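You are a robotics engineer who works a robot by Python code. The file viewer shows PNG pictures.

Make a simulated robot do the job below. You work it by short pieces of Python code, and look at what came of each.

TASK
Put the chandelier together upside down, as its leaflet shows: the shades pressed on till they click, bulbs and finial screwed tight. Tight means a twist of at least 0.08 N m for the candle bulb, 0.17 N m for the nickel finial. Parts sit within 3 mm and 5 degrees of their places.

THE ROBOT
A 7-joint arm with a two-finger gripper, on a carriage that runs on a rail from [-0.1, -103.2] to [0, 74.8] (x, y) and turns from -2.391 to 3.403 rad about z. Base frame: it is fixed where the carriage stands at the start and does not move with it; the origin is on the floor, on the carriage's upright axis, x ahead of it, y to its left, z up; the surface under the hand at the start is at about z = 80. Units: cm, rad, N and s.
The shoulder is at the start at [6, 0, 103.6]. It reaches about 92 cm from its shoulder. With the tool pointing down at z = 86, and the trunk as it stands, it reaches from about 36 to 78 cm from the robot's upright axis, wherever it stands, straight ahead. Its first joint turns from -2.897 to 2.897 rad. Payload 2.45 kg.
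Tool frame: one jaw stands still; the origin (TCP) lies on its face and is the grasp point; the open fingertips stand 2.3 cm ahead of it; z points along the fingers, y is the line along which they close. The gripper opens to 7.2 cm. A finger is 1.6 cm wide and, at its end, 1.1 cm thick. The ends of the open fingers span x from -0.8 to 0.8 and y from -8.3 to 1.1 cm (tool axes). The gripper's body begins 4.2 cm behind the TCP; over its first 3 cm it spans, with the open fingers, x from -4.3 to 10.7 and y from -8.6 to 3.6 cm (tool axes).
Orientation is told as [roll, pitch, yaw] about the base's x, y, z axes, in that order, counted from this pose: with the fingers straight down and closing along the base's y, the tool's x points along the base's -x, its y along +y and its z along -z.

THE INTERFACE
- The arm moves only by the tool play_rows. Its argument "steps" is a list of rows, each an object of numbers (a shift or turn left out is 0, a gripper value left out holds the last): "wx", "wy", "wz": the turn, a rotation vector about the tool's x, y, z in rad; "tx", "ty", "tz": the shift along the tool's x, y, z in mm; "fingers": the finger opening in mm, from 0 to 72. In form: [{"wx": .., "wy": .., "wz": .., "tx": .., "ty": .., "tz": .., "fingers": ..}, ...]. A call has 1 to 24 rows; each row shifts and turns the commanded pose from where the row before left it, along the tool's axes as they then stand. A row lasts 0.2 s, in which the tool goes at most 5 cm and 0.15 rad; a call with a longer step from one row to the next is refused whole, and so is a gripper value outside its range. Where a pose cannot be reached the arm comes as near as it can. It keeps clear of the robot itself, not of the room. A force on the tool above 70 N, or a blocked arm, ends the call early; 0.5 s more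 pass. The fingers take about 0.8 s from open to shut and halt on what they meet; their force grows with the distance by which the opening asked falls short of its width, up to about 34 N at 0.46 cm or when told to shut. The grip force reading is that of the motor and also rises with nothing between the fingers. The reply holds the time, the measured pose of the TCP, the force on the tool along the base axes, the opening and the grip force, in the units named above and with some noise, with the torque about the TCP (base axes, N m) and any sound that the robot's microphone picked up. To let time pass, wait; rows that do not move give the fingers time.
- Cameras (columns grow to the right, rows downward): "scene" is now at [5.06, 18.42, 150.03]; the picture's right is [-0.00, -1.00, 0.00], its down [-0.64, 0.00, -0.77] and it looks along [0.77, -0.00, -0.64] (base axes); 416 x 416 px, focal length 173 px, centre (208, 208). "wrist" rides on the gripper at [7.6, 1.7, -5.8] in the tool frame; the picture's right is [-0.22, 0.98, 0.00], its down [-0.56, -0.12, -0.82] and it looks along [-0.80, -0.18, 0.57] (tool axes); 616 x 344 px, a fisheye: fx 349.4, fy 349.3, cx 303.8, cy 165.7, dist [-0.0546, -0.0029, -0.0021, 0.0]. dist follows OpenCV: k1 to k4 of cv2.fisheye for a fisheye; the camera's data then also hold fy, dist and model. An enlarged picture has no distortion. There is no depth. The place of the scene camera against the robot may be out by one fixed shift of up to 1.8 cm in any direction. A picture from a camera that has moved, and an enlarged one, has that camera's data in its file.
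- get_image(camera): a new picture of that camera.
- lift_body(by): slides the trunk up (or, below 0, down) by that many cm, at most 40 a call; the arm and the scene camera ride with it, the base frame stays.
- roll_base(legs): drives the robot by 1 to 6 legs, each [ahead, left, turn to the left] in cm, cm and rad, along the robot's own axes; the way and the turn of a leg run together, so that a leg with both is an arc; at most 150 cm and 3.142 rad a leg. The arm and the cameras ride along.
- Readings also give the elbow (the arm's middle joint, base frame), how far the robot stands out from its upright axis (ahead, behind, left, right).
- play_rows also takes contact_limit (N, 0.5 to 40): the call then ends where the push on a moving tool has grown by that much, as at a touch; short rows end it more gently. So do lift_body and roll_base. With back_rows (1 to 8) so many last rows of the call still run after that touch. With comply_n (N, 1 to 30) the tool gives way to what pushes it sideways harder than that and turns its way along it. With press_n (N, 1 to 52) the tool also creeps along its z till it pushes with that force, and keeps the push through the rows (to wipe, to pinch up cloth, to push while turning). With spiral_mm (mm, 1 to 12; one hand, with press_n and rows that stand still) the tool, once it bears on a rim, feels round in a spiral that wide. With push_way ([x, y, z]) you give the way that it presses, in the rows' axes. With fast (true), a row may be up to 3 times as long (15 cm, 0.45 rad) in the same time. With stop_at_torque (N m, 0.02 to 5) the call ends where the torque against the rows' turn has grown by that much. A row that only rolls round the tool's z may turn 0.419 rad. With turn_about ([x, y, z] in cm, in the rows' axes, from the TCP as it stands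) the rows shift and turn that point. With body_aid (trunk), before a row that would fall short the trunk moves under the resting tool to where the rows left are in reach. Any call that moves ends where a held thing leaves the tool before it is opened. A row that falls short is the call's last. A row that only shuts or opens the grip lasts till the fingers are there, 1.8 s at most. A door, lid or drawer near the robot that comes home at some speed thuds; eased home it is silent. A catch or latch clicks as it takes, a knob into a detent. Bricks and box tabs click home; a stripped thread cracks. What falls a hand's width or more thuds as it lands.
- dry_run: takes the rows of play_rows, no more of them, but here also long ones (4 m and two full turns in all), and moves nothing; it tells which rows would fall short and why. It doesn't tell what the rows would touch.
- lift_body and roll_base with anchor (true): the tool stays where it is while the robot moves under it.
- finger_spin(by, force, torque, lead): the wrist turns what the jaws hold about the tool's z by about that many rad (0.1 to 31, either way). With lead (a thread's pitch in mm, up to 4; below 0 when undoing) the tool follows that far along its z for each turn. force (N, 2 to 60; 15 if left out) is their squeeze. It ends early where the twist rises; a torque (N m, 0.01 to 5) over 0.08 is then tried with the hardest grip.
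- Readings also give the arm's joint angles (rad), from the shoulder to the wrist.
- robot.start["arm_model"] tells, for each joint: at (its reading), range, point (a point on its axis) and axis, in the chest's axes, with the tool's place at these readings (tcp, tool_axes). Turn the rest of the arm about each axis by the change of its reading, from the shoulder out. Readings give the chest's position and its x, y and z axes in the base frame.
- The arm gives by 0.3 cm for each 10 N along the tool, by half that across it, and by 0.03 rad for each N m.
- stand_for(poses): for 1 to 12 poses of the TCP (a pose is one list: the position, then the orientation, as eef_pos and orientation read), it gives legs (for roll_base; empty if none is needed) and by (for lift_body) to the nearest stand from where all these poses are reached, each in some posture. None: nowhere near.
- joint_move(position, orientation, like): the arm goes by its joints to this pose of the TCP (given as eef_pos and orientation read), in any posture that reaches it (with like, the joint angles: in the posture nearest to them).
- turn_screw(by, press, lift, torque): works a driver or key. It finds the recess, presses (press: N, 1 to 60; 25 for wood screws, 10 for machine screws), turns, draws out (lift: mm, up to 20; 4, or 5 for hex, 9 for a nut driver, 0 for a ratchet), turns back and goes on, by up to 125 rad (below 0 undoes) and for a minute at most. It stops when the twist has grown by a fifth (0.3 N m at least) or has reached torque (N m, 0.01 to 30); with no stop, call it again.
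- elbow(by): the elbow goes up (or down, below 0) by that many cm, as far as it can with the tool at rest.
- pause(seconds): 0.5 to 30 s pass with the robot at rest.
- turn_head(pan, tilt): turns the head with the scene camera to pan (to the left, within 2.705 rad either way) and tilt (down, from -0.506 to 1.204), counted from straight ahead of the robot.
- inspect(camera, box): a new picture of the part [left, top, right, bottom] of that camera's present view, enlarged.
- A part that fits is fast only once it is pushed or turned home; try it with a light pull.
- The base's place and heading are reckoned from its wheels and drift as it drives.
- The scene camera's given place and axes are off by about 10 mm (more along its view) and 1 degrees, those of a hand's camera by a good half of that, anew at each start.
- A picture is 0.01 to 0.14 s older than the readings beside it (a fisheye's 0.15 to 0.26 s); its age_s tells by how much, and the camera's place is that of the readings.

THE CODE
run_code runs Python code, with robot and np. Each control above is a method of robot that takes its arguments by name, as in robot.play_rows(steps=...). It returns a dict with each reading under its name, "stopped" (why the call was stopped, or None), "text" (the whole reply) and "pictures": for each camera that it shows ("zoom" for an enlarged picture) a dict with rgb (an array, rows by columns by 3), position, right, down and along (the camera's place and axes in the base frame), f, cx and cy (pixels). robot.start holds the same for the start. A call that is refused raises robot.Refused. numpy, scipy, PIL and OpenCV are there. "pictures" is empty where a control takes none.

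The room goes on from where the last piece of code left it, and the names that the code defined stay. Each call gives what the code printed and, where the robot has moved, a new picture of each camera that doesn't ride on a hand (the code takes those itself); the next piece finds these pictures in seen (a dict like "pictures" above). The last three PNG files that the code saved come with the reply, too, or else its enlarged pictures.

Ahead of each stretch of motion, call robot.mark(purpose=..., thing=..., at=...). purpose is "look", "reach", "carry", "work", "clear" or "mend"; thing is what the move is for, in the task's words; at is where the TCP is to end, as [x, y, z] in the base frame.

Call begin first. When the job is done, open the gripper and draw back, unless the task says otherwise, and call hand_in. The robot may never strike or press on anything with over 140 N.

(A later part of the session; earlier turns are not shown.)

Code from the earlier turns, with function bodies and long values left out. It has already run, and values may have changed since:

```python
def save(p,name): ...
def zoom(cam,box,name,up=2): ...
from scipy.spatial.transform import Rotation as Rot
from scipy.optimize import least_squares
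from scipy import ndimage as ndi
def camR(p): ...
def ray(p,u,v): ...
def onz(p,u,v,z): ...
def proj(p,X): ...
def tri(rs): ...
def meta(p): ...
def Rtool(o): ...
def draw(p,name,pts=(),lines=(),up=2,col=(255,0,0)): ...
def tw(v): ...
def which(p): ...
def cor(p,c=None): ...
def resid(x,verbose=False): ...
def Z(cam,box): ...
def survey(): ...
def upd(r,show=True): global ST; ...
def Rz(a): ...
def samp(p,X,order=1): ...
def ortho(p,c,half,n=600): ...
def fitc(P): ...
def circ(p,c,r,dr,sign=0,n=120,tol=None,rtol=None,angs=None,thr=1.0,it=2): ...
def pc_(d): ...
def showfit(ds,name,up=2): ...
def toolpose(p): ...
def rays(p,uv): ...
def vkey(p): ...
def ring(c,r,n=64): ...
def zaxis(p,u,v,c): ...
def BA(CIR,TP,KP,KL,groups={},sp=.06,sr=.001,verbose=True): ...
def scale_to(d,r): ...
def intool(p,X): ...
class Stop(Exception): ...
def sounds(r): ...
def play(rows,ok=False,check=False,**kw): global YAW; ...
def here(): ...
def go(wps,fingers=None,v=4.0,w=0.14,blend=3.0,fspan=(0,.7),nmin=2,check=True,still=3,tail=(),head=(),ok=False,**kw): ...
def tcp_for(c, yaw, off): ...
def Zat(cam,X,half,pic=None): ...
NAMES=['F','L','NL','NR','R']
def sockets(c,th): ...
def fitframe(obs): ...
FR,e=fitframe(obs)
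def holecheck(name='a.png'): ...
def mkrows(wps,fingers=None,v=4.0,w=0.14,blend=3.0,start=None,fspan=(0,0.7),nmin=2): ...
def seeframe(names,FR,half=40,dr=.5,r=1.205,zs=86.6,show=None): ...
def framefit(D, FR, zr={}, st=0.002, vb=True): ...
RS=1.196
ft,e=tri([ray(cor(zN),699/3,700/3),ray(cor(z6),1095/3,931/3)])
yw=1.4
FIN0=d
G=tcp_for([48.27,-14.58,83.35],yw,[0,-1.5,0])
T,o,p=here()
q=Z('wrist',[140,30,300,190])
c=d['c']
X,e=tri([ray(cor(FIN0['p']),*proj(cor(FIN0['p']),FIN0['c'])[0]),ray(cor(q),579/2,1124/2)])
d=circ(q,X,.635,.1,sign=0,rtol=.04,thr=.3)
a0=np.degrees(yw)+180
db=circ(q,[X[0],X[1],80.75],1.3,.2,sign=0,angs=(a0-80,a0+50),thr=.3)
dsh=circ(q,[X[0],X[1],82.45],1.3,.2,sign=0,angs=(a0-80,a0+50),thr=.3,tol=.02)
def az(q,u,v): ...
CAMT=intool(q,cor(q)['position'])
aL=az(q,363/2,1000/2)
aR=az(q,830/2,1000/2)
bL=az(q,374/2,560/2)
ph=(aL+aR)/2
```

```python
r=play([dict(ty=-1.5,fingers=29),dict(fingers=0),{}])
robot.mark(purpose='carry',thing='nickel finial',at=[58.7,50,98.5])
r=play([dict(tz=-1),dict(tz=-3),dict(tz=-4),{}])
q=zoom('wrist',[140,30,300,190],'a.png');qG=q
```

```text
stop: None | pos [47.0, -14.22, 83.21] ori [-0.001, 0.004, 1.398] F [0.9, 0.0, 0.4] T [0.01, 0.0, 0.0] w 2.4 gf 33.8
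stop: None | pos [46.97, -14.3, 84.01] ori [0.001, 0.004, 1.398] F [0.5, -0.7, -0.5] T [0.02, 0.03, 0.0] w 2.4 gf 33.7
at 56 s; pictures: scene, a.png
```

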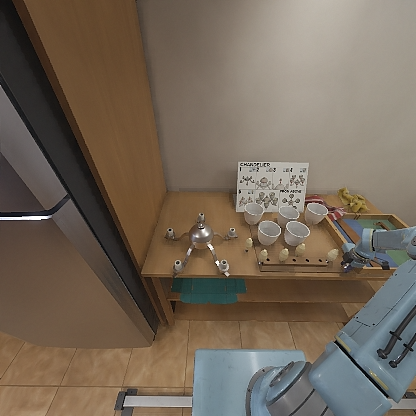

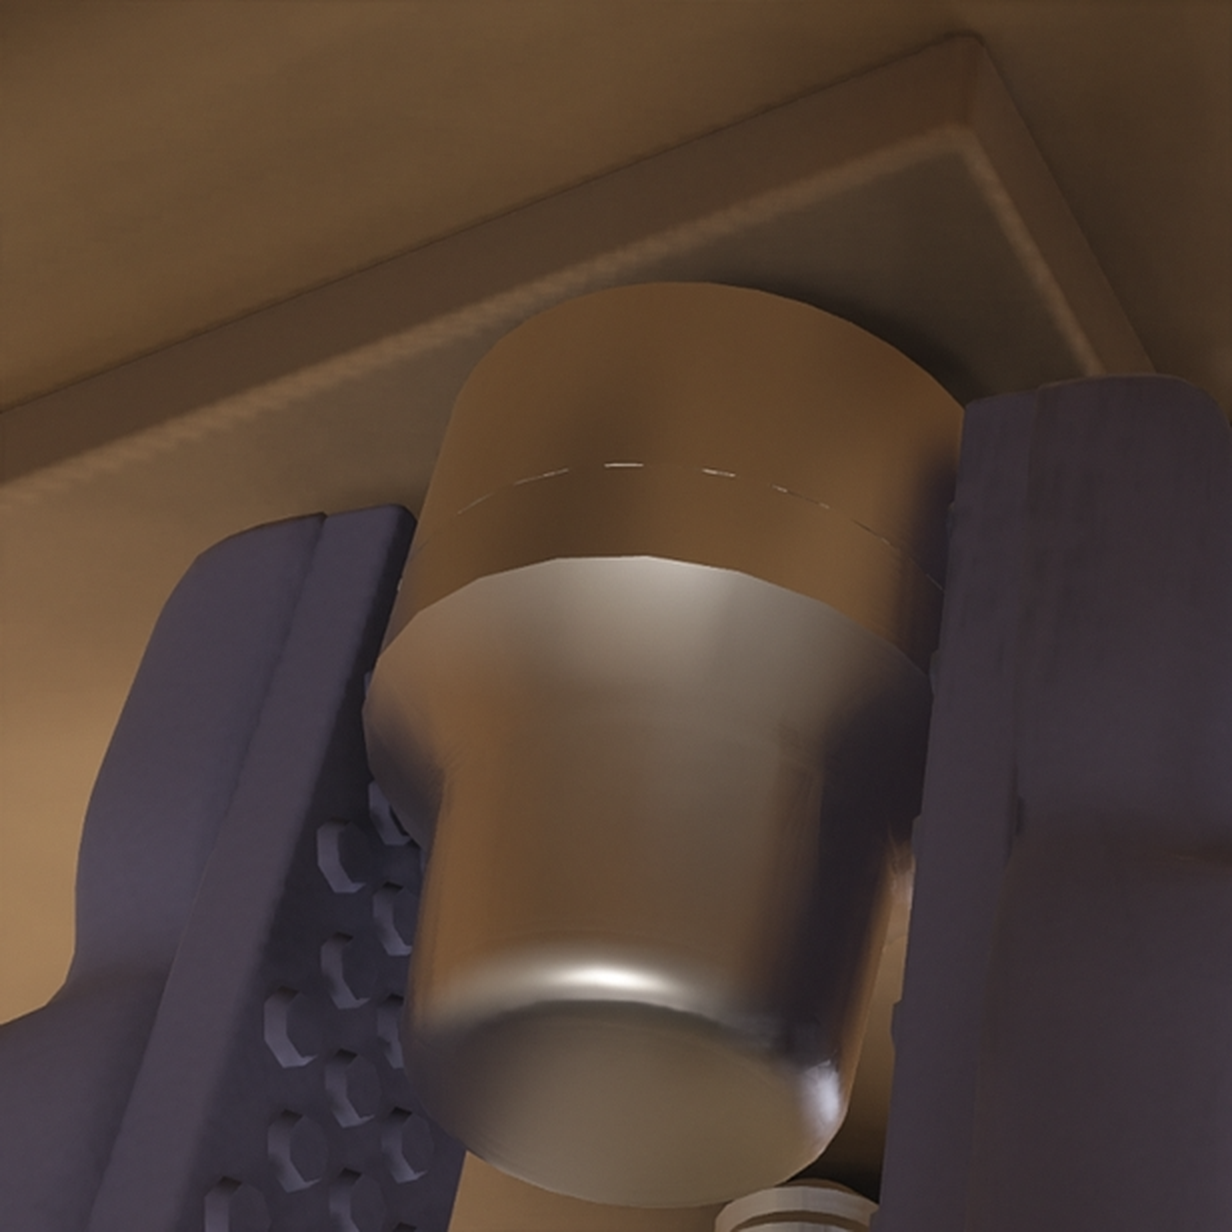

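```python
aL=az(q,414/2,1000/2);aR=az(q,872/2,1000/2);bL=az(q,428/2,490/2);ph=(aL+aR)/2
print('dir',ph,'neck ratio',np.sin(aL-ph),'base ratio',np.sin(bL-ph))
for rr in (1.22,1.25,1.27):
    dd=rr/np.sin(bL-ph);print(rr,CAMT[:2]-dd*np.array([np.cos(ph),np.sin(ph)]),dd*np.sin(aL-ph))
dd=(CAMT[1]+1.27)/np.sin(ph);FOFF=np.r_[CAMT[:2]-dd*np.array([np.cos(ph),np.sin(ph)]),0];print('by pad',FOFF)
G=tcp_for([60.0,49.8,99.7],yw,FOFF)
T,o,p=here();RAMP=3
r=go([(T+[0,0,11],yw),([52,5,99],yw),(G+[0,-4,1.8],yw),(G,yw)],v=4.6,blend=2.0,still=2)
T,o,p=here();q=zoom('wrist',[150,0,310,170],'a.png');draw(p,'b.png');zz=zoom('scene',[170,195,240,265],'c.png',3)
```

```text
dir 0.5264644678301225 neck ratio 0.11195303175903863 base ratio 0.1729393798312509
1.22 [ 0.344 -1.118] 0.7897721090436455
1.25 [ 0.194 -1.205] 0.8091927346758664
1.27 [ 0.094 -1.263] 0.8221398184306803
by pad [ 0.083 -1.27   0.   ]
stop: None | pos [58.56, 49.95, 99.9] ori [0.002, -0.002, 1.4] F [-0.3, 0.8, -1.0] T [0.02, 0.03, -0.02] w 2.4 gf 33.9
   at [ 58.591  49.924 100.146] [ 0.001 -0.004  1.4  ] q [-0.093, 0.698, 0.464, 1.52, -0.665, 1.18, -1.077] rows 22 t 60.6
at 61 s; pictures: scene, a.png, b.png, c.png
```

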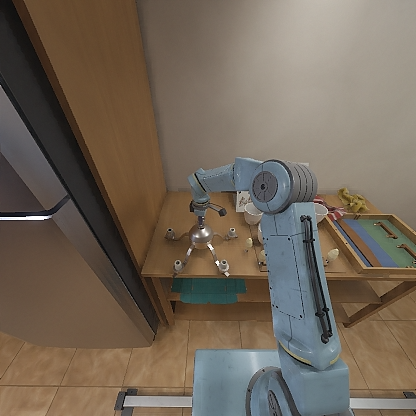

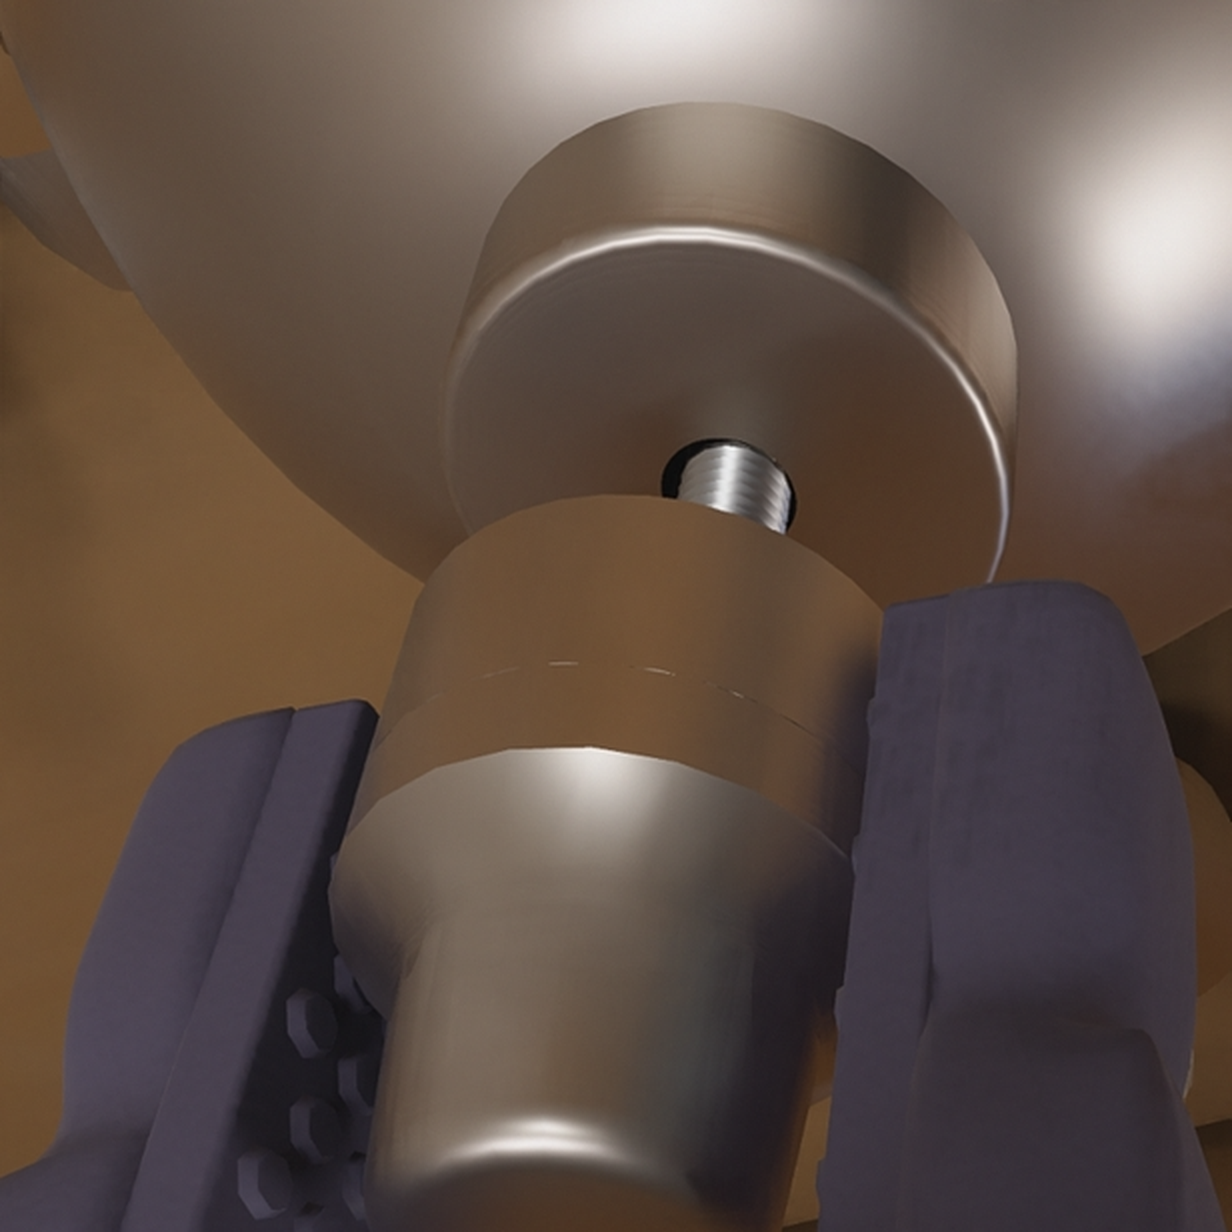

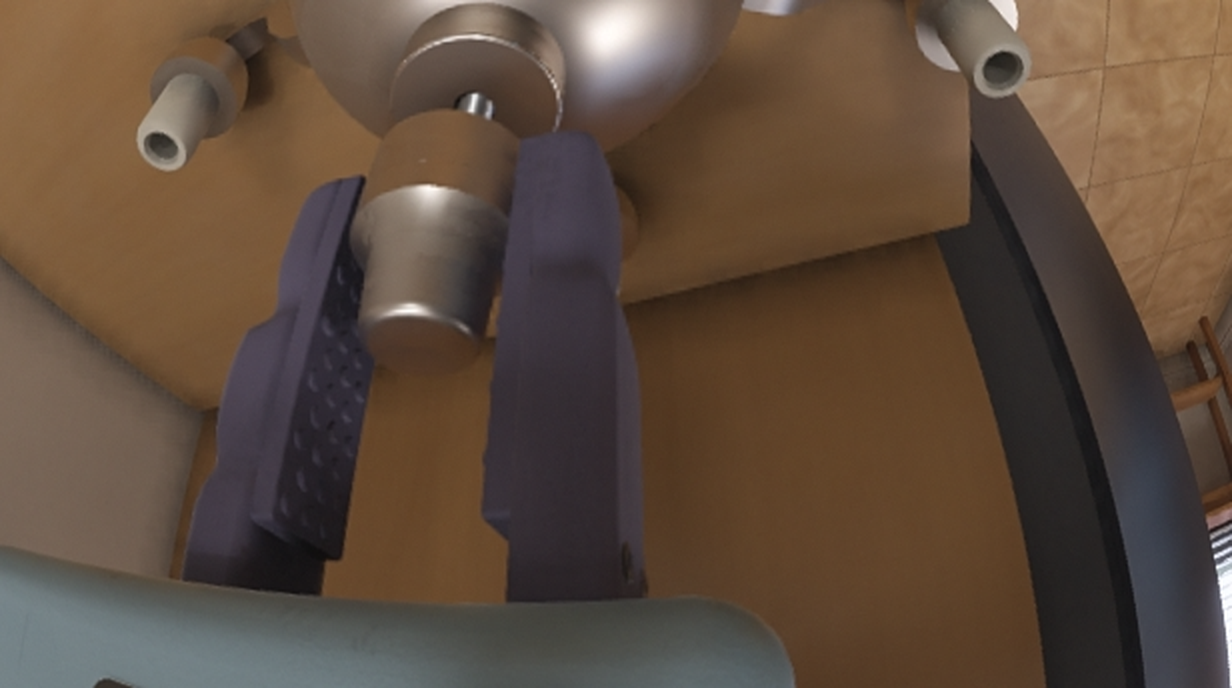

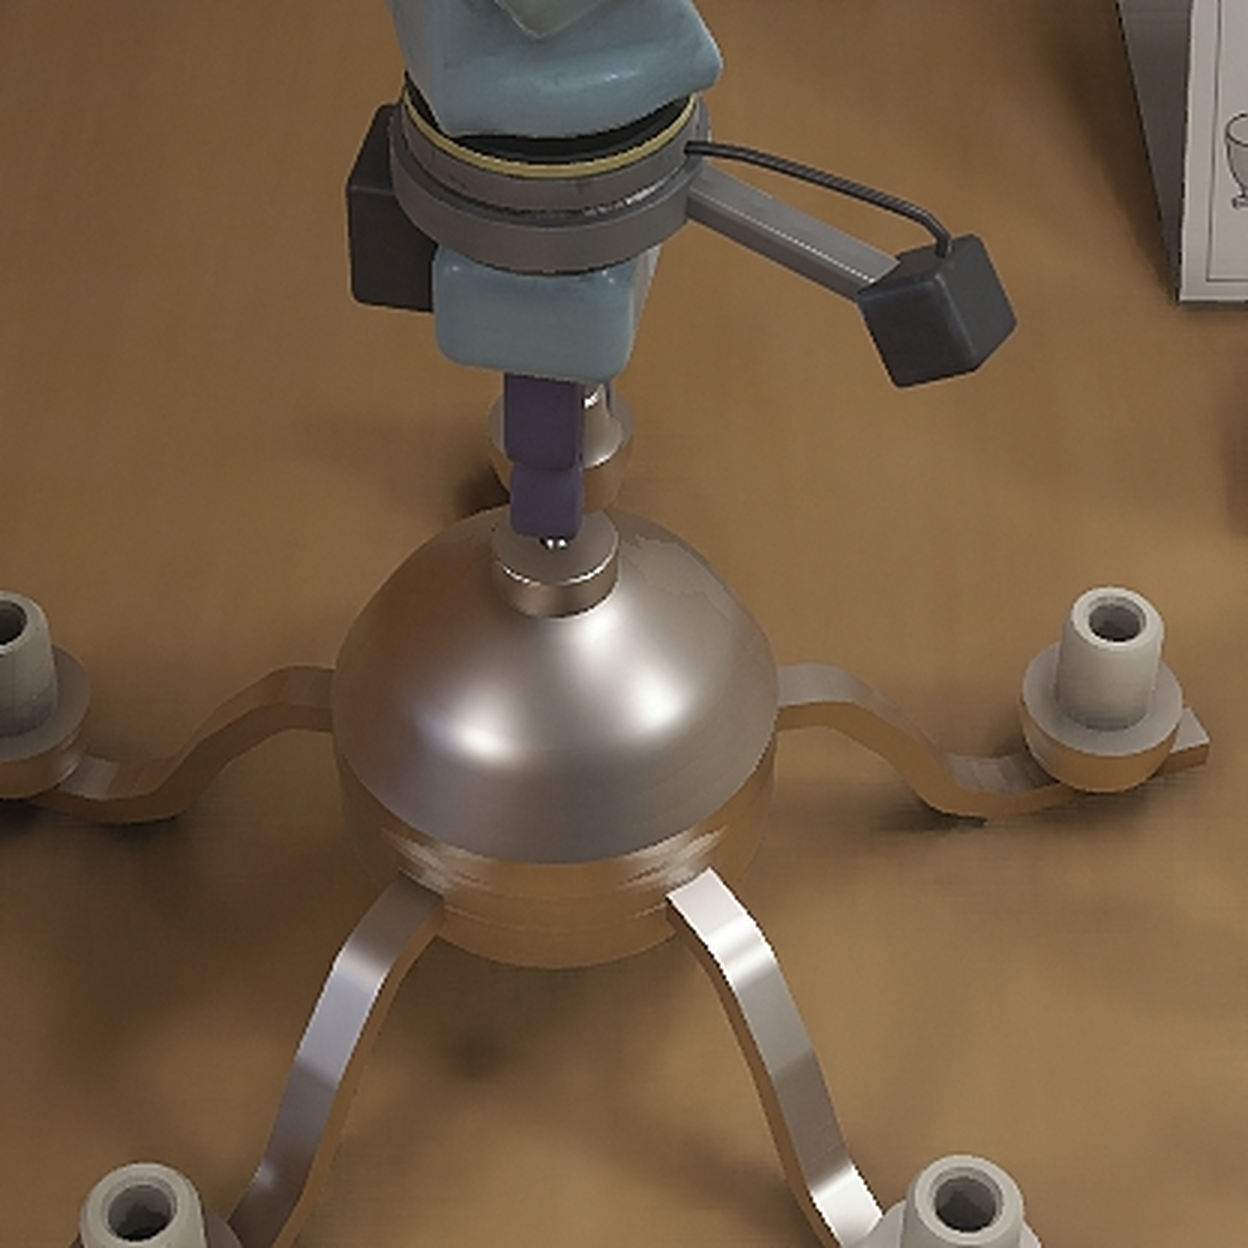

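```python
D=seeframe(['F','NL'],FR);x,Wf=framefit(D,FR,st=.002);print('rod tip in tool',intool(q,Wf([0,0,96.1])))
a0=np.degrees(yw)+180
dh=circ(q,onz(cor(q),729/2,492/2,95.35),.373,.1,sign=1,angs=(a0-110,a0+60));print(pc_(dh),intool(q,dh['c']),intool(q,scale_to(dh,.373)))
aL=az(q,680/2,490/2);aR=az(q,789/2,512/2);print('rod dir',(aL+aR)/2,'finial dir',ph,'dist',.3/np.sin((aL-aR)/2))
```

```text
F (78, 72) ([76.684, 50.482, 86.6], np.float64(1.209), 87, 0.005)
NL (498, 32) ([46.289, 59.409, 86.6], np.float64(1.205), 115, 0.004)
frame [59.9813, 49.957, 0.0281, 0.1712, -0.0002, -0.0006, 1.1958] rms 0.0043
rod tip in tool [-0.256 -1.361  3.874]
([60.002, 49.952, 95.35], np.float64(0.374), 118, 0.003) [-0.25  -1.389  4.795] [-0.238 -1.382  4.777]
rod dir 0.5138411210129356 finial dir 0.5264644678301225 dist 7.680945187316624
at 61 s; pictures: 259_zoom.png, 260_zoom.png
```

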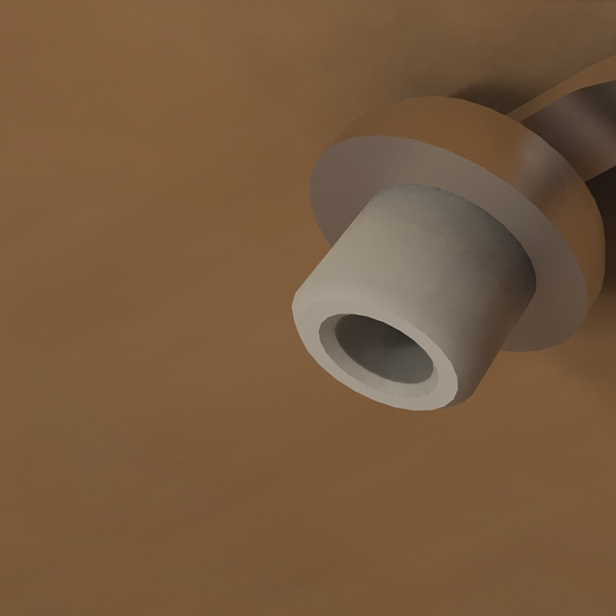

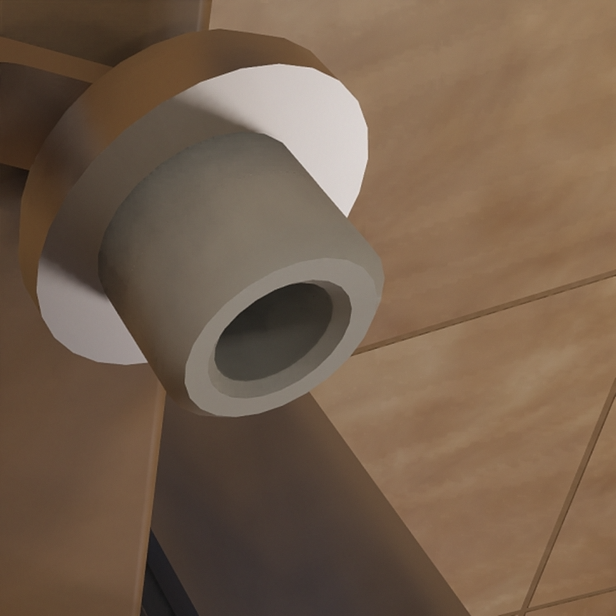

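```python
r=play([dict(tx=-2,ty=-.6,tz=2),dict(tx=-1.7,ty=-.5,tz=4),dict(tz=3),dict(tz=2)]+[dict(tz=1.3)]*10,ok=True,contact_limit=4)
def rodtool():
    D=seeframe(NAMES,FR);D={n:d for n,d in D.items() if d['n']>60 and d['rms']<.008};x,Wf=framefit(D,FR,st=.002);p=here()[2];v=intool(p,Wf([0,0,96.1]));print('rod tip in tool',v);return v
v=rodtool();q=zoom('wrist',[150,0,310,170],'a.png')
```

```text
stop: stopped in row 10: the force on the tool changed by as much as was asked; the commanded pose now lies on the row's line, as far along as the tool got | pos [58.74, 50.13, 98.32] ori [0.005, -0.003, 1.399] F [-3.0, 0.5, -0.5] T [0.03, 0.05, 0.0] w 2.4 gf 33.9
F (67, 84) ([76.906, 50.608, 86.6], np.float64(1.22), 88, 0.004)
L (291, 158) None
NL (510, 41) ([46.32, 59.595, 86.6], np.float64(1.211), 119, 0.004)
NR out 428.93625849313116 -235.40195365505508
R out 46.361889712952575 -156.43542381419599
frame [60.0574, 50.0542, 0.0276, 0.2587, -0.0002, -0.0013, 1.1959] rms 0.0044
rod tip in tool [ 0.075 -1.308  2.044]
at 63 s; pictures: scene, a.png
```

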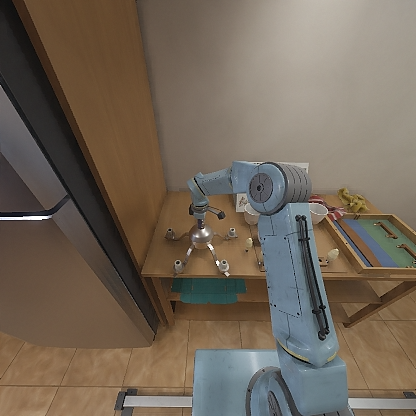

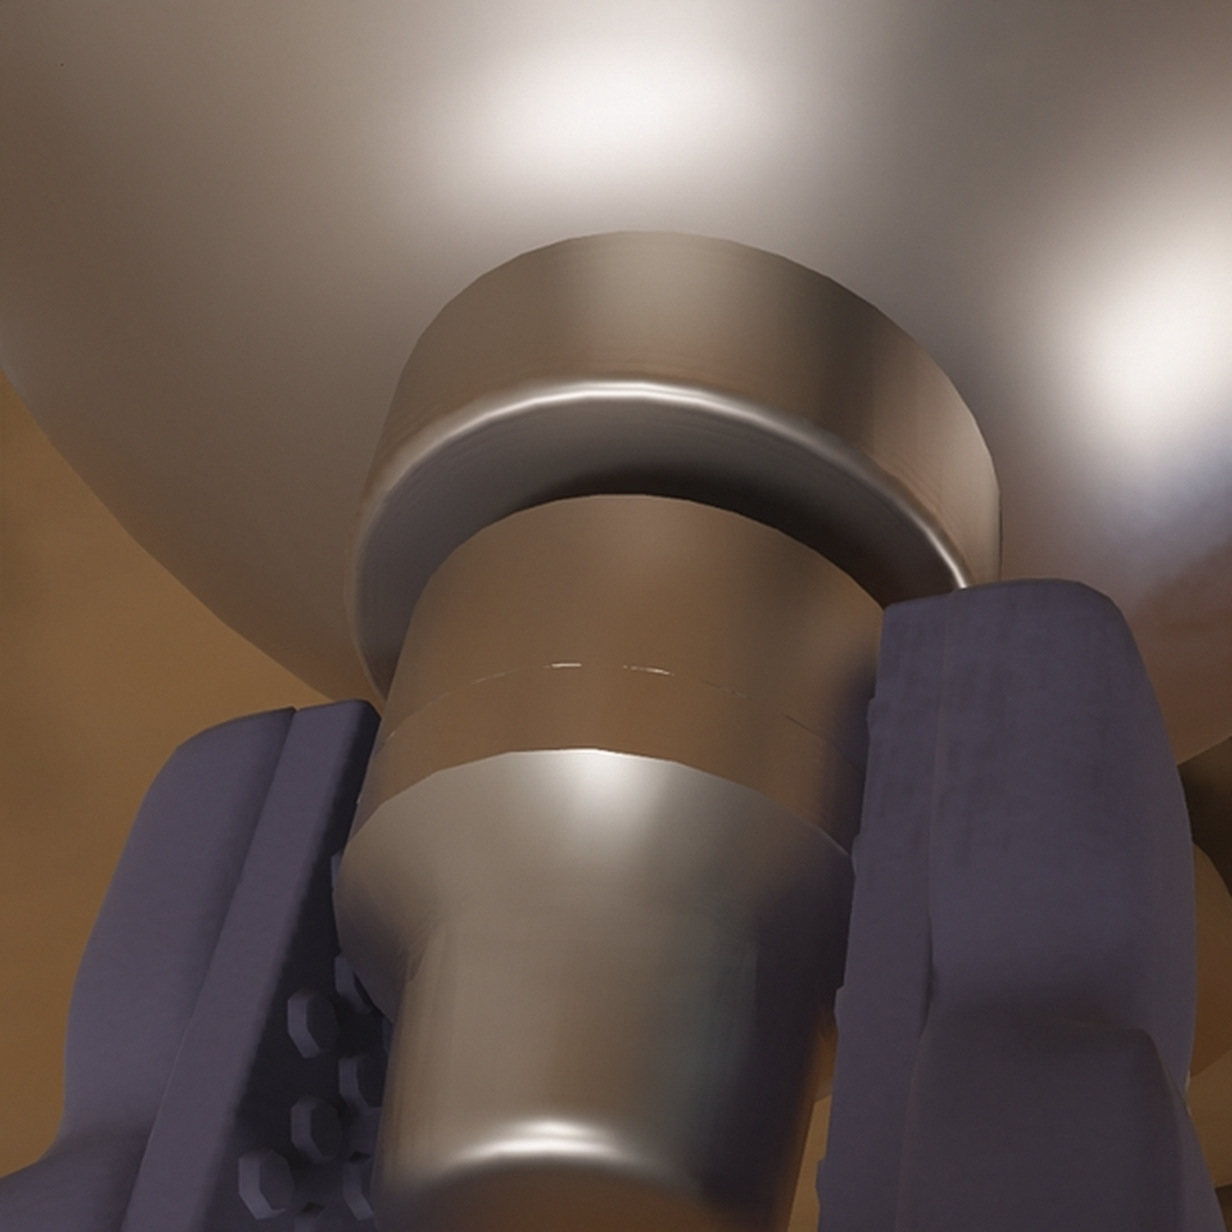

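```python
robot.mark(purpose='work',thing='nickel finial',at=[58.7,50.1,97.95])
r=play([dict(ty=.4,tz=1.0),{},{}])
r=upd(robot.finger_spin(by=1.5,lead=1.0,force=20,torque=0.22));print(r['text'])
v=rodtool();q=zoom('wrist',[150,0,310,170],'a.png')
```

```text
stop: None | pos [58.74, 50.32, 98.28] ori [0.003, -0.005, 1.401] F [-0.5, 1.6, -0.5] T [0.04, 0.04, 0.0] w 2.4 gf 34.3
stop: None | pos [59.77, 50.9, 98.14] ori [0.01, -0.006, -0.096] F [0.8, 5.7, 1.1] T [0.06, -0.02, -0.02] w 3.79 gf 0.0
time_s: 68.0
eef_pos: [59.77, 50.9, 98.14]
orientation: [0.01, -0.006, -0.096]
ft_force: [0.8, 5.7, 1.1]
mean force: [2.32, 5.71, 0.19]
ft_torque: [0.06, -0.02, -0.02]
grip_width: 3.79
finger_force: 0.0
joint angles: [-0.361, 0.707, 0.042, 1.482, -0.325, 1.105, 0.204]
elbow: [33.34, 39.37, 131.92]
trunk travel left (down, up): [-51.9, 7.1]
robot x, y, heading: [0.46, 28.89, 0.004]
stands out: [65.3, 22.8, 67.0, 153.0]
chest position: [0.0, 28.83, 103.58]
chest axes: [[1.0, 0.0002, -0.0001], [-0.0002, 1.0, -0.0004], [0.0001, 0.0004, 1.0]]
head pan, tilt: [-0.003, 0.693]
fingers rolled: 1.501
strokes: 2
F (344, 157) ([76.614, 49.874, 86.6], np.float64(1.201), 95, 0.004)
L (537, 5) ([64.757, 65.335, 86.6], np.float64(1.203), 91, 0.004)
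NL out 363.73071312976646 -258.63430814269935
NR out 22.278746396424253 -99.62534307243914
R (109, 118) ([65.594, 33.794, 86.6], np.float64(1.203), 117, 0.003)
frame [60.0177, 49.4565, 0.0263, 0.0933, -0.0003, 0.0011, 1.1965] rms 0.0037
rod tip in tool [-0.2   -1.337  2.011]
at 68 s; pictures: scene, a.png
```

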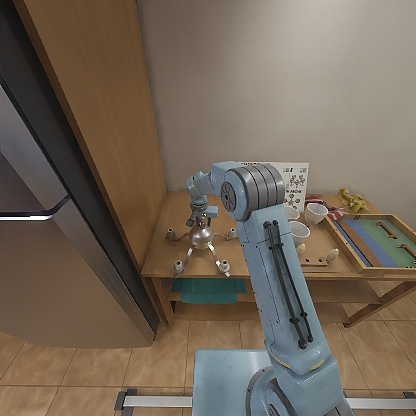

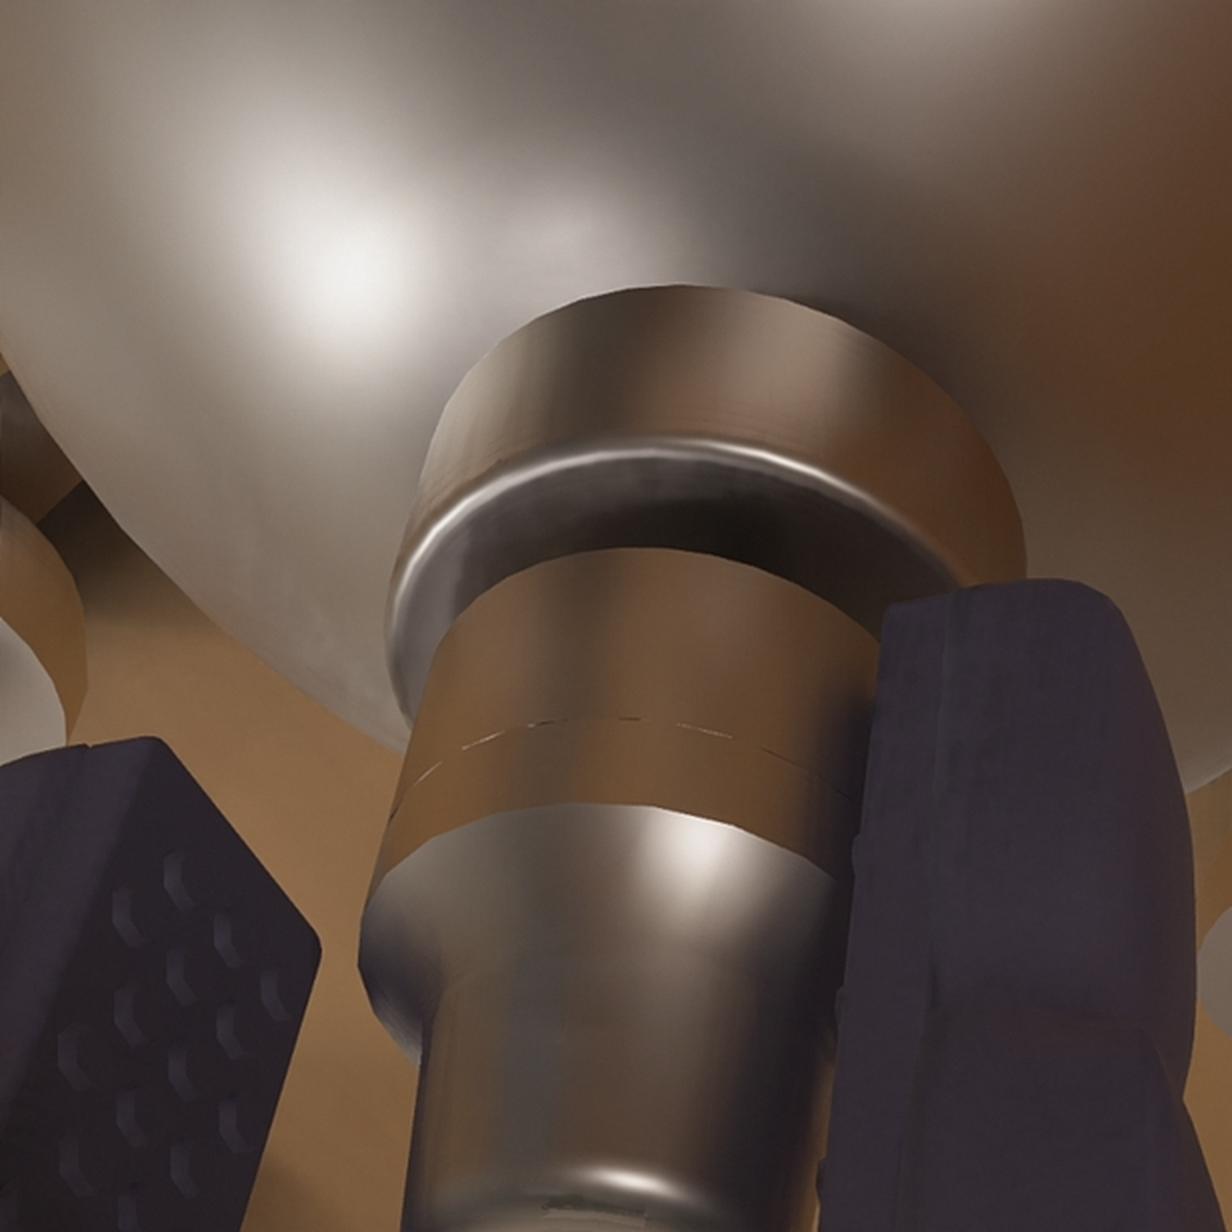

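```python
def quiet(f,*a,**k):
    import io,contextlib
    with contextlib.redirect_stdout(io.StringIO()): return f(*a,**k)
def zedge(q,c,r,z0,z1,angs,n=30):
    # height of a horizontal edge on a cylinder of known axis
    a=np.radians(np.linspace(*angs,n));zs=np.arange(z0,z1,.005)
    X=np.stack([c[0]+r*np.cos(a)[:,None]+0*zs,c[1]+r*np.sin(a)[:,None]+0*zs,zs[None]+0*a[:,None]],-1)
    g=np.nanmean(np.linalg.norm(ndi.gaussian_filter1d(samp(q,X),2,axis=1,order=1,mode='nearest'),axis=2),0)
    js=[j for j in range(1,len(zs)-1) if g[j]>g[j-1] and g[j]>g[j+1]];js=sorted(js,key=lambda j:-g[j])[:5]
    return sorted((round(float(zs[j]),3),round(float(g[j]),1)) for j in js)
def finstate(name='a.png'):
    global FR
    D=quiet(seeframe,NAMES,FR,dr=.7);D={n:d for n,d in D.items() if d['n']>60 and d['rms']<.008};x,Wf=framefit(D,FR,st=.002);FR=x[:3]
    q=zoom('wrist',[150,0,310,170],name);c=Wf([0,0,96.1]);v=intool(q,c);cp=cor(q)['position'];a0=np.degrees(np.arctan2(*(cp-c)[1::-1]))
    print(list(D),'rod tip in tool',v,'edges rel tip',[(round(z-c[2],3),g) for z,g in zedge(q,c,1.26,c[2]-1.1,c[2]+1.6,(a0-40,a0+40))]);return v
v=finstate('b.png')
r=play([dict(tx=-1.3,ty=.8,fingers=28),dict(fingers=0),{}])
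rows=[dict(wz=.2)]+[dict(wz=.38)]*6+[dict(wz=.2)]
r=play(rows+[{}],ok=True,turn_about=[0.05,-1.13,0],comply_n=2,stop_at_torque=.22);print(r['text'])
v=finstate()
```

```text
frame [60.0176, 49.4566, 0.0263, 0.0935, -0.0003, 0.0011, 1.1965] rms 0.0038
['F', 'L', 'R'] rod tip in tool [-0.2   -1.336  2.01 ] edges rel tip [(np.float64(-0.62), 10.4), (np.float64(0.475), 1.9), (np.float64(0.5), 1.9), (np.float64(0.985), 14.2), (np.float64(1.41), 0.9)]
stop: None | pos [59.84, 50.86, 98.21] ori [0.006, -0.002, -0.097] F [-2.7, 2.3, -0.2] T [-0.04, 0.06, 0.02] w 2.35 gf 34.1
Traceback (most recent call last):
  File "code45", line 20, in <module>
    r=play(rows+[{}],ok=True,turn_about=[0.05,-1.13,0],comply_n=2,stop_at_torque=.22);print(r['text'])
  File "code24", line 13, in play
    r=upd(robot.play_rows(steps=ch,**kw));sounds(r)
          ~~~~~~~~~~~~~~~^^^^^^^^^^^^^^^
Refused: row 1 steps farther than a row can; nothing moved
at 69 s; pictures: scene, b.png
```

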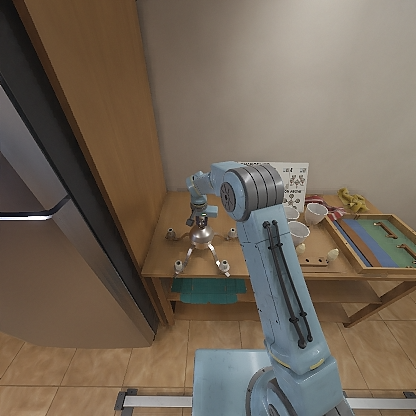

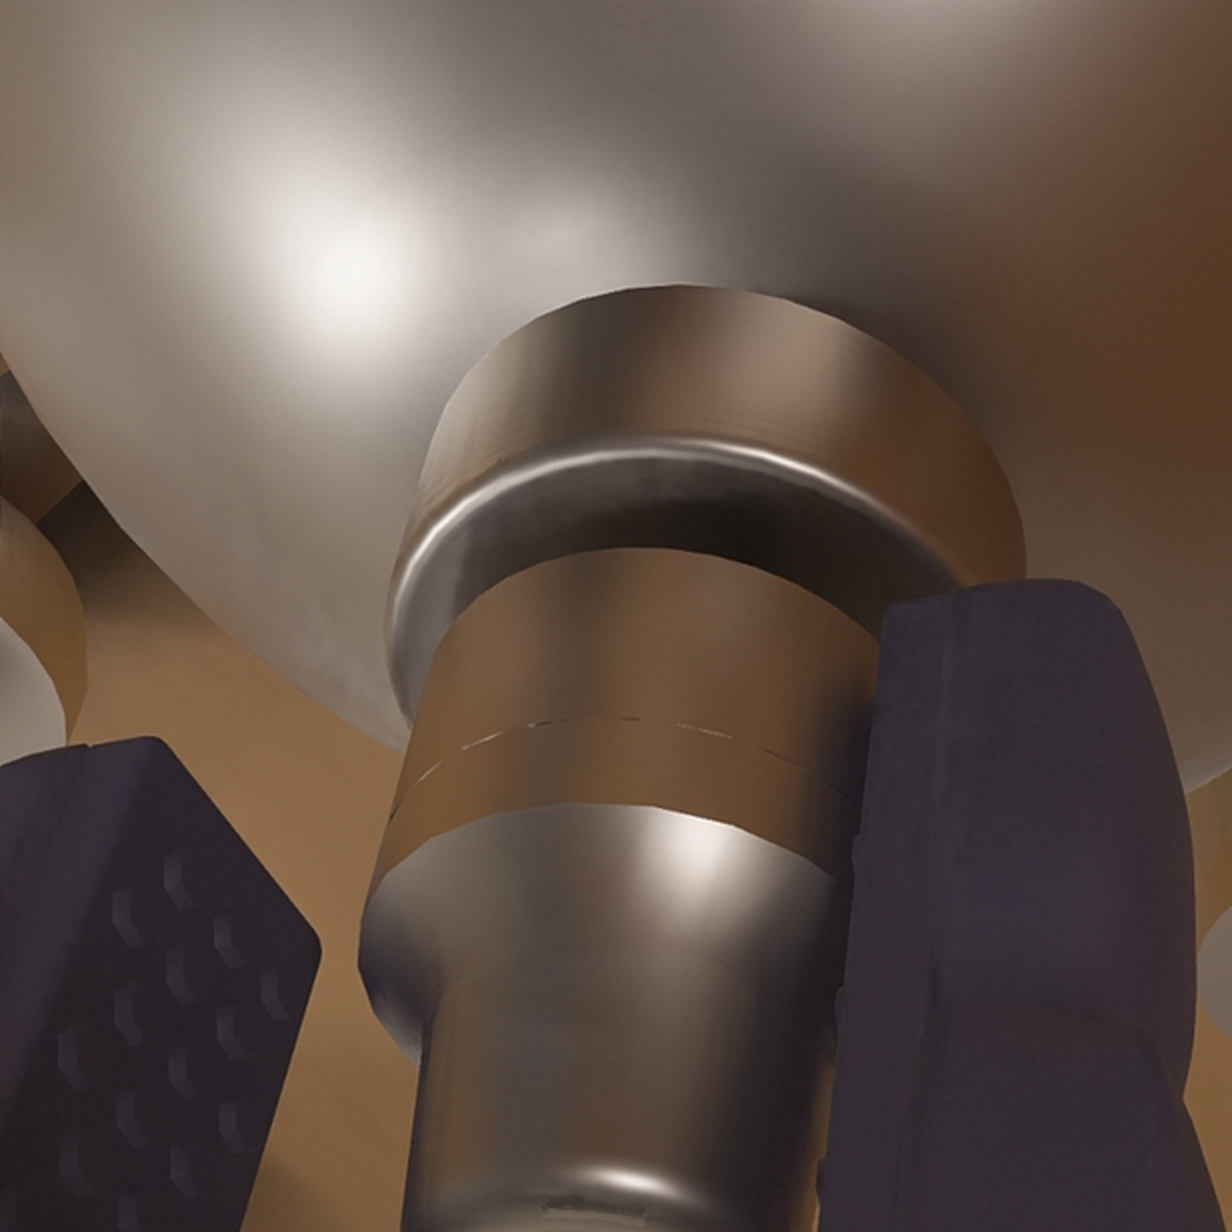

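```python
r=play([dict(wz=.148)]*18+[{}],ok=True,turn_about=[0.05,-1.13,0],comply_n=2,stop_at_torque=.22);print(r['text'])
v=finstate()
```

```text
stop: None | pos [60.17, 48.65, 98.19] ori [0.001, 0.002, -2.757] F [1.1, 0.1, -0.9] T [-0.14, -0.02, 0.03] w 2.35 gf 34.4
time_s: 72.9
eef_pos: [60.17, 48.65, 98.19]
orientation: [0.001, 0.002, -2.757]
ft_force: [1.1, 0.1, -0.9]
ft_torque: [-0.14, -0.02, 0.03]
grip_width: 2.35
finger_force: 34.4
joint angles: [-0.757, 0.801, -0.691, 1.496, 0.218, 1.229, 2.351]
elbow: [30.3, 48.45, 129.76]
joints allow a turn about the tool's z of: [1.92, -6.283]
trunk travel left (down, up): [-51.9, 7.1]
robot x, y, heading: [0.46, 28.89, 0.004]
stands out: [70.7, 22.8, 67.0, 153.0]
chest position: [0.0, 28.79, 103.58]
chest axes: [[1.0, 0.0, -0.0001], [0.0, 1.0, 0.0], [0.0001, 0.0, 1.0]]
head pan, tilt: [-0.003, 0.693]
frame [62.6183, 57.0605, 0.4739, 0.1894, 0.0002, 0.0013, 1.197] rms 0.0051
code45:9: RuntimeWarning: Mean of empty slice
  g=np.nanmean(np.linalg.norm(ndi.gaussian_filter1d(samp(q,X),2,axis=1,order=1,mode='nearest'),axis=2),0)
['NL'] rod tip in tool [ 5.505 -6.983  1.967] edges rel tip []
at 73 s; pictures: scene, a.png
```

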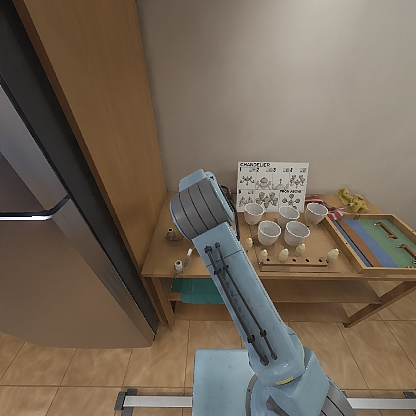

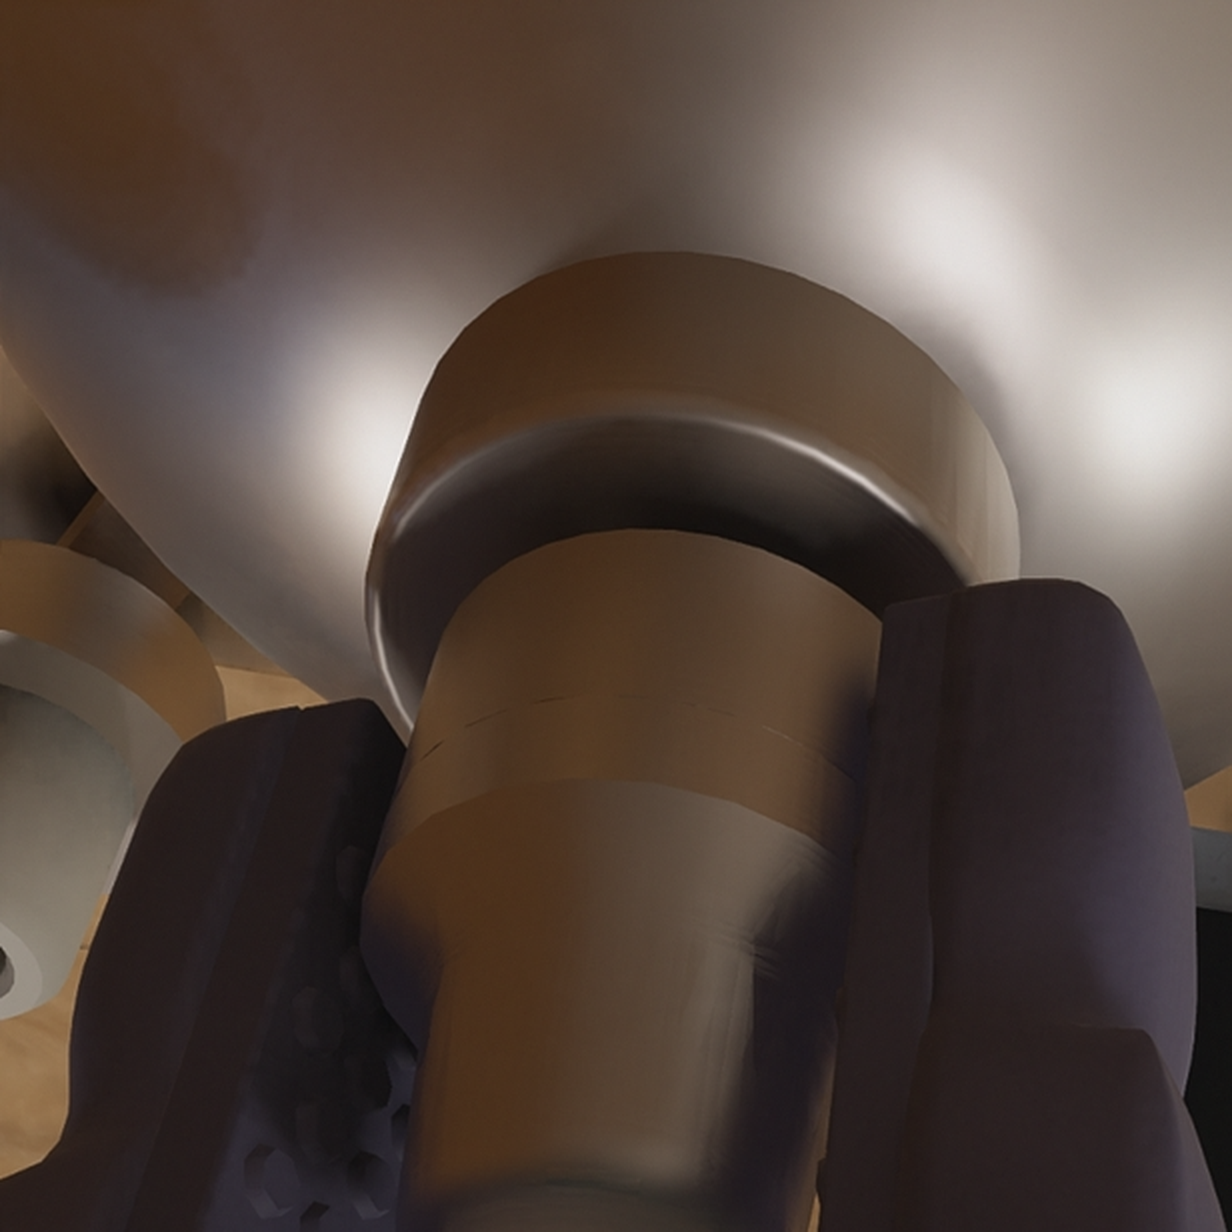

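```python
FR=np.array([60.02,49.5,.0263])
def framefit(D,FR,zr={},st=.002,vb=True):
    def Tm(x):
        R=Rot.from_euler('xyz',[x[4],x[5],0]).as_matrix()@Rz(x[2]);return R,np.array([x[0],x[1],86.6+x[3]])
    def res(x):
        R,t=Tm(x);r=[]
        for n,d in D.items():
            z,rad=zr.get(n,(86.6,RS));c=sockets([0,0],0)[n.split('_')[0]];c[2]=z-86.6
            o,Dd=rays(cor(d['p']),d['uv']);o=R.T@(o-t);Dd=Dd@R;P=o+Dd*((c[2]-o[2])/Dd[:,2])[:,None]
            r+=list((np.linalg.norm(P[:,:2]-c[:2],axis=1)-rad)/.05)
        return np.r_[r,x[4]/st,x[5]/st,x[3]/.15,(x[2]-FR[2])/.01]
    s=least_squares(res,[*FR,0,0,0],x_scale='jac');R,t=Tm(s.x)
    if vb: print('frame',s.x.round(4).tolist(),'rms',(s.fun[:-4].std()*.05).round(4))
    return s.x,(lambda v:t+R@(np.array(v,float)-[0,0,86.6]))
D=seeframe(NAMES,FR,dr=.7);draw(here()[2],'b.png')
v=finstate()
```

```text
F out 312.4970308659223 -269.682585189921
L out 16.763931183023885 -74.94908565166574
NL (132, 127) ([46.05, 59.735, 86.6], np.float64(1.217), 118, 0.006)
NR (374, 148) ([47.489, 39.005, 86.6], np.float64(1.216), 7, 0.008)
R out 549.1726997490622 -31.620571785093205
frame [59.9414, 50.2365, 0.0263, 0.2129, 0.0005, 0.0013] rms 0.005
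['NL'] rod tip in tool [ 0.462 -1.66   1.912] edges rel tip [(np.float64(-0.76), 1.3), (np.float64(-0.645), 1.3), (np.float64(0.9), 2.6), (np.float64(1.02), 1.5), (np.float64(1.115), 1.4)]
at 73 s; pictures: b.png, a.png
```

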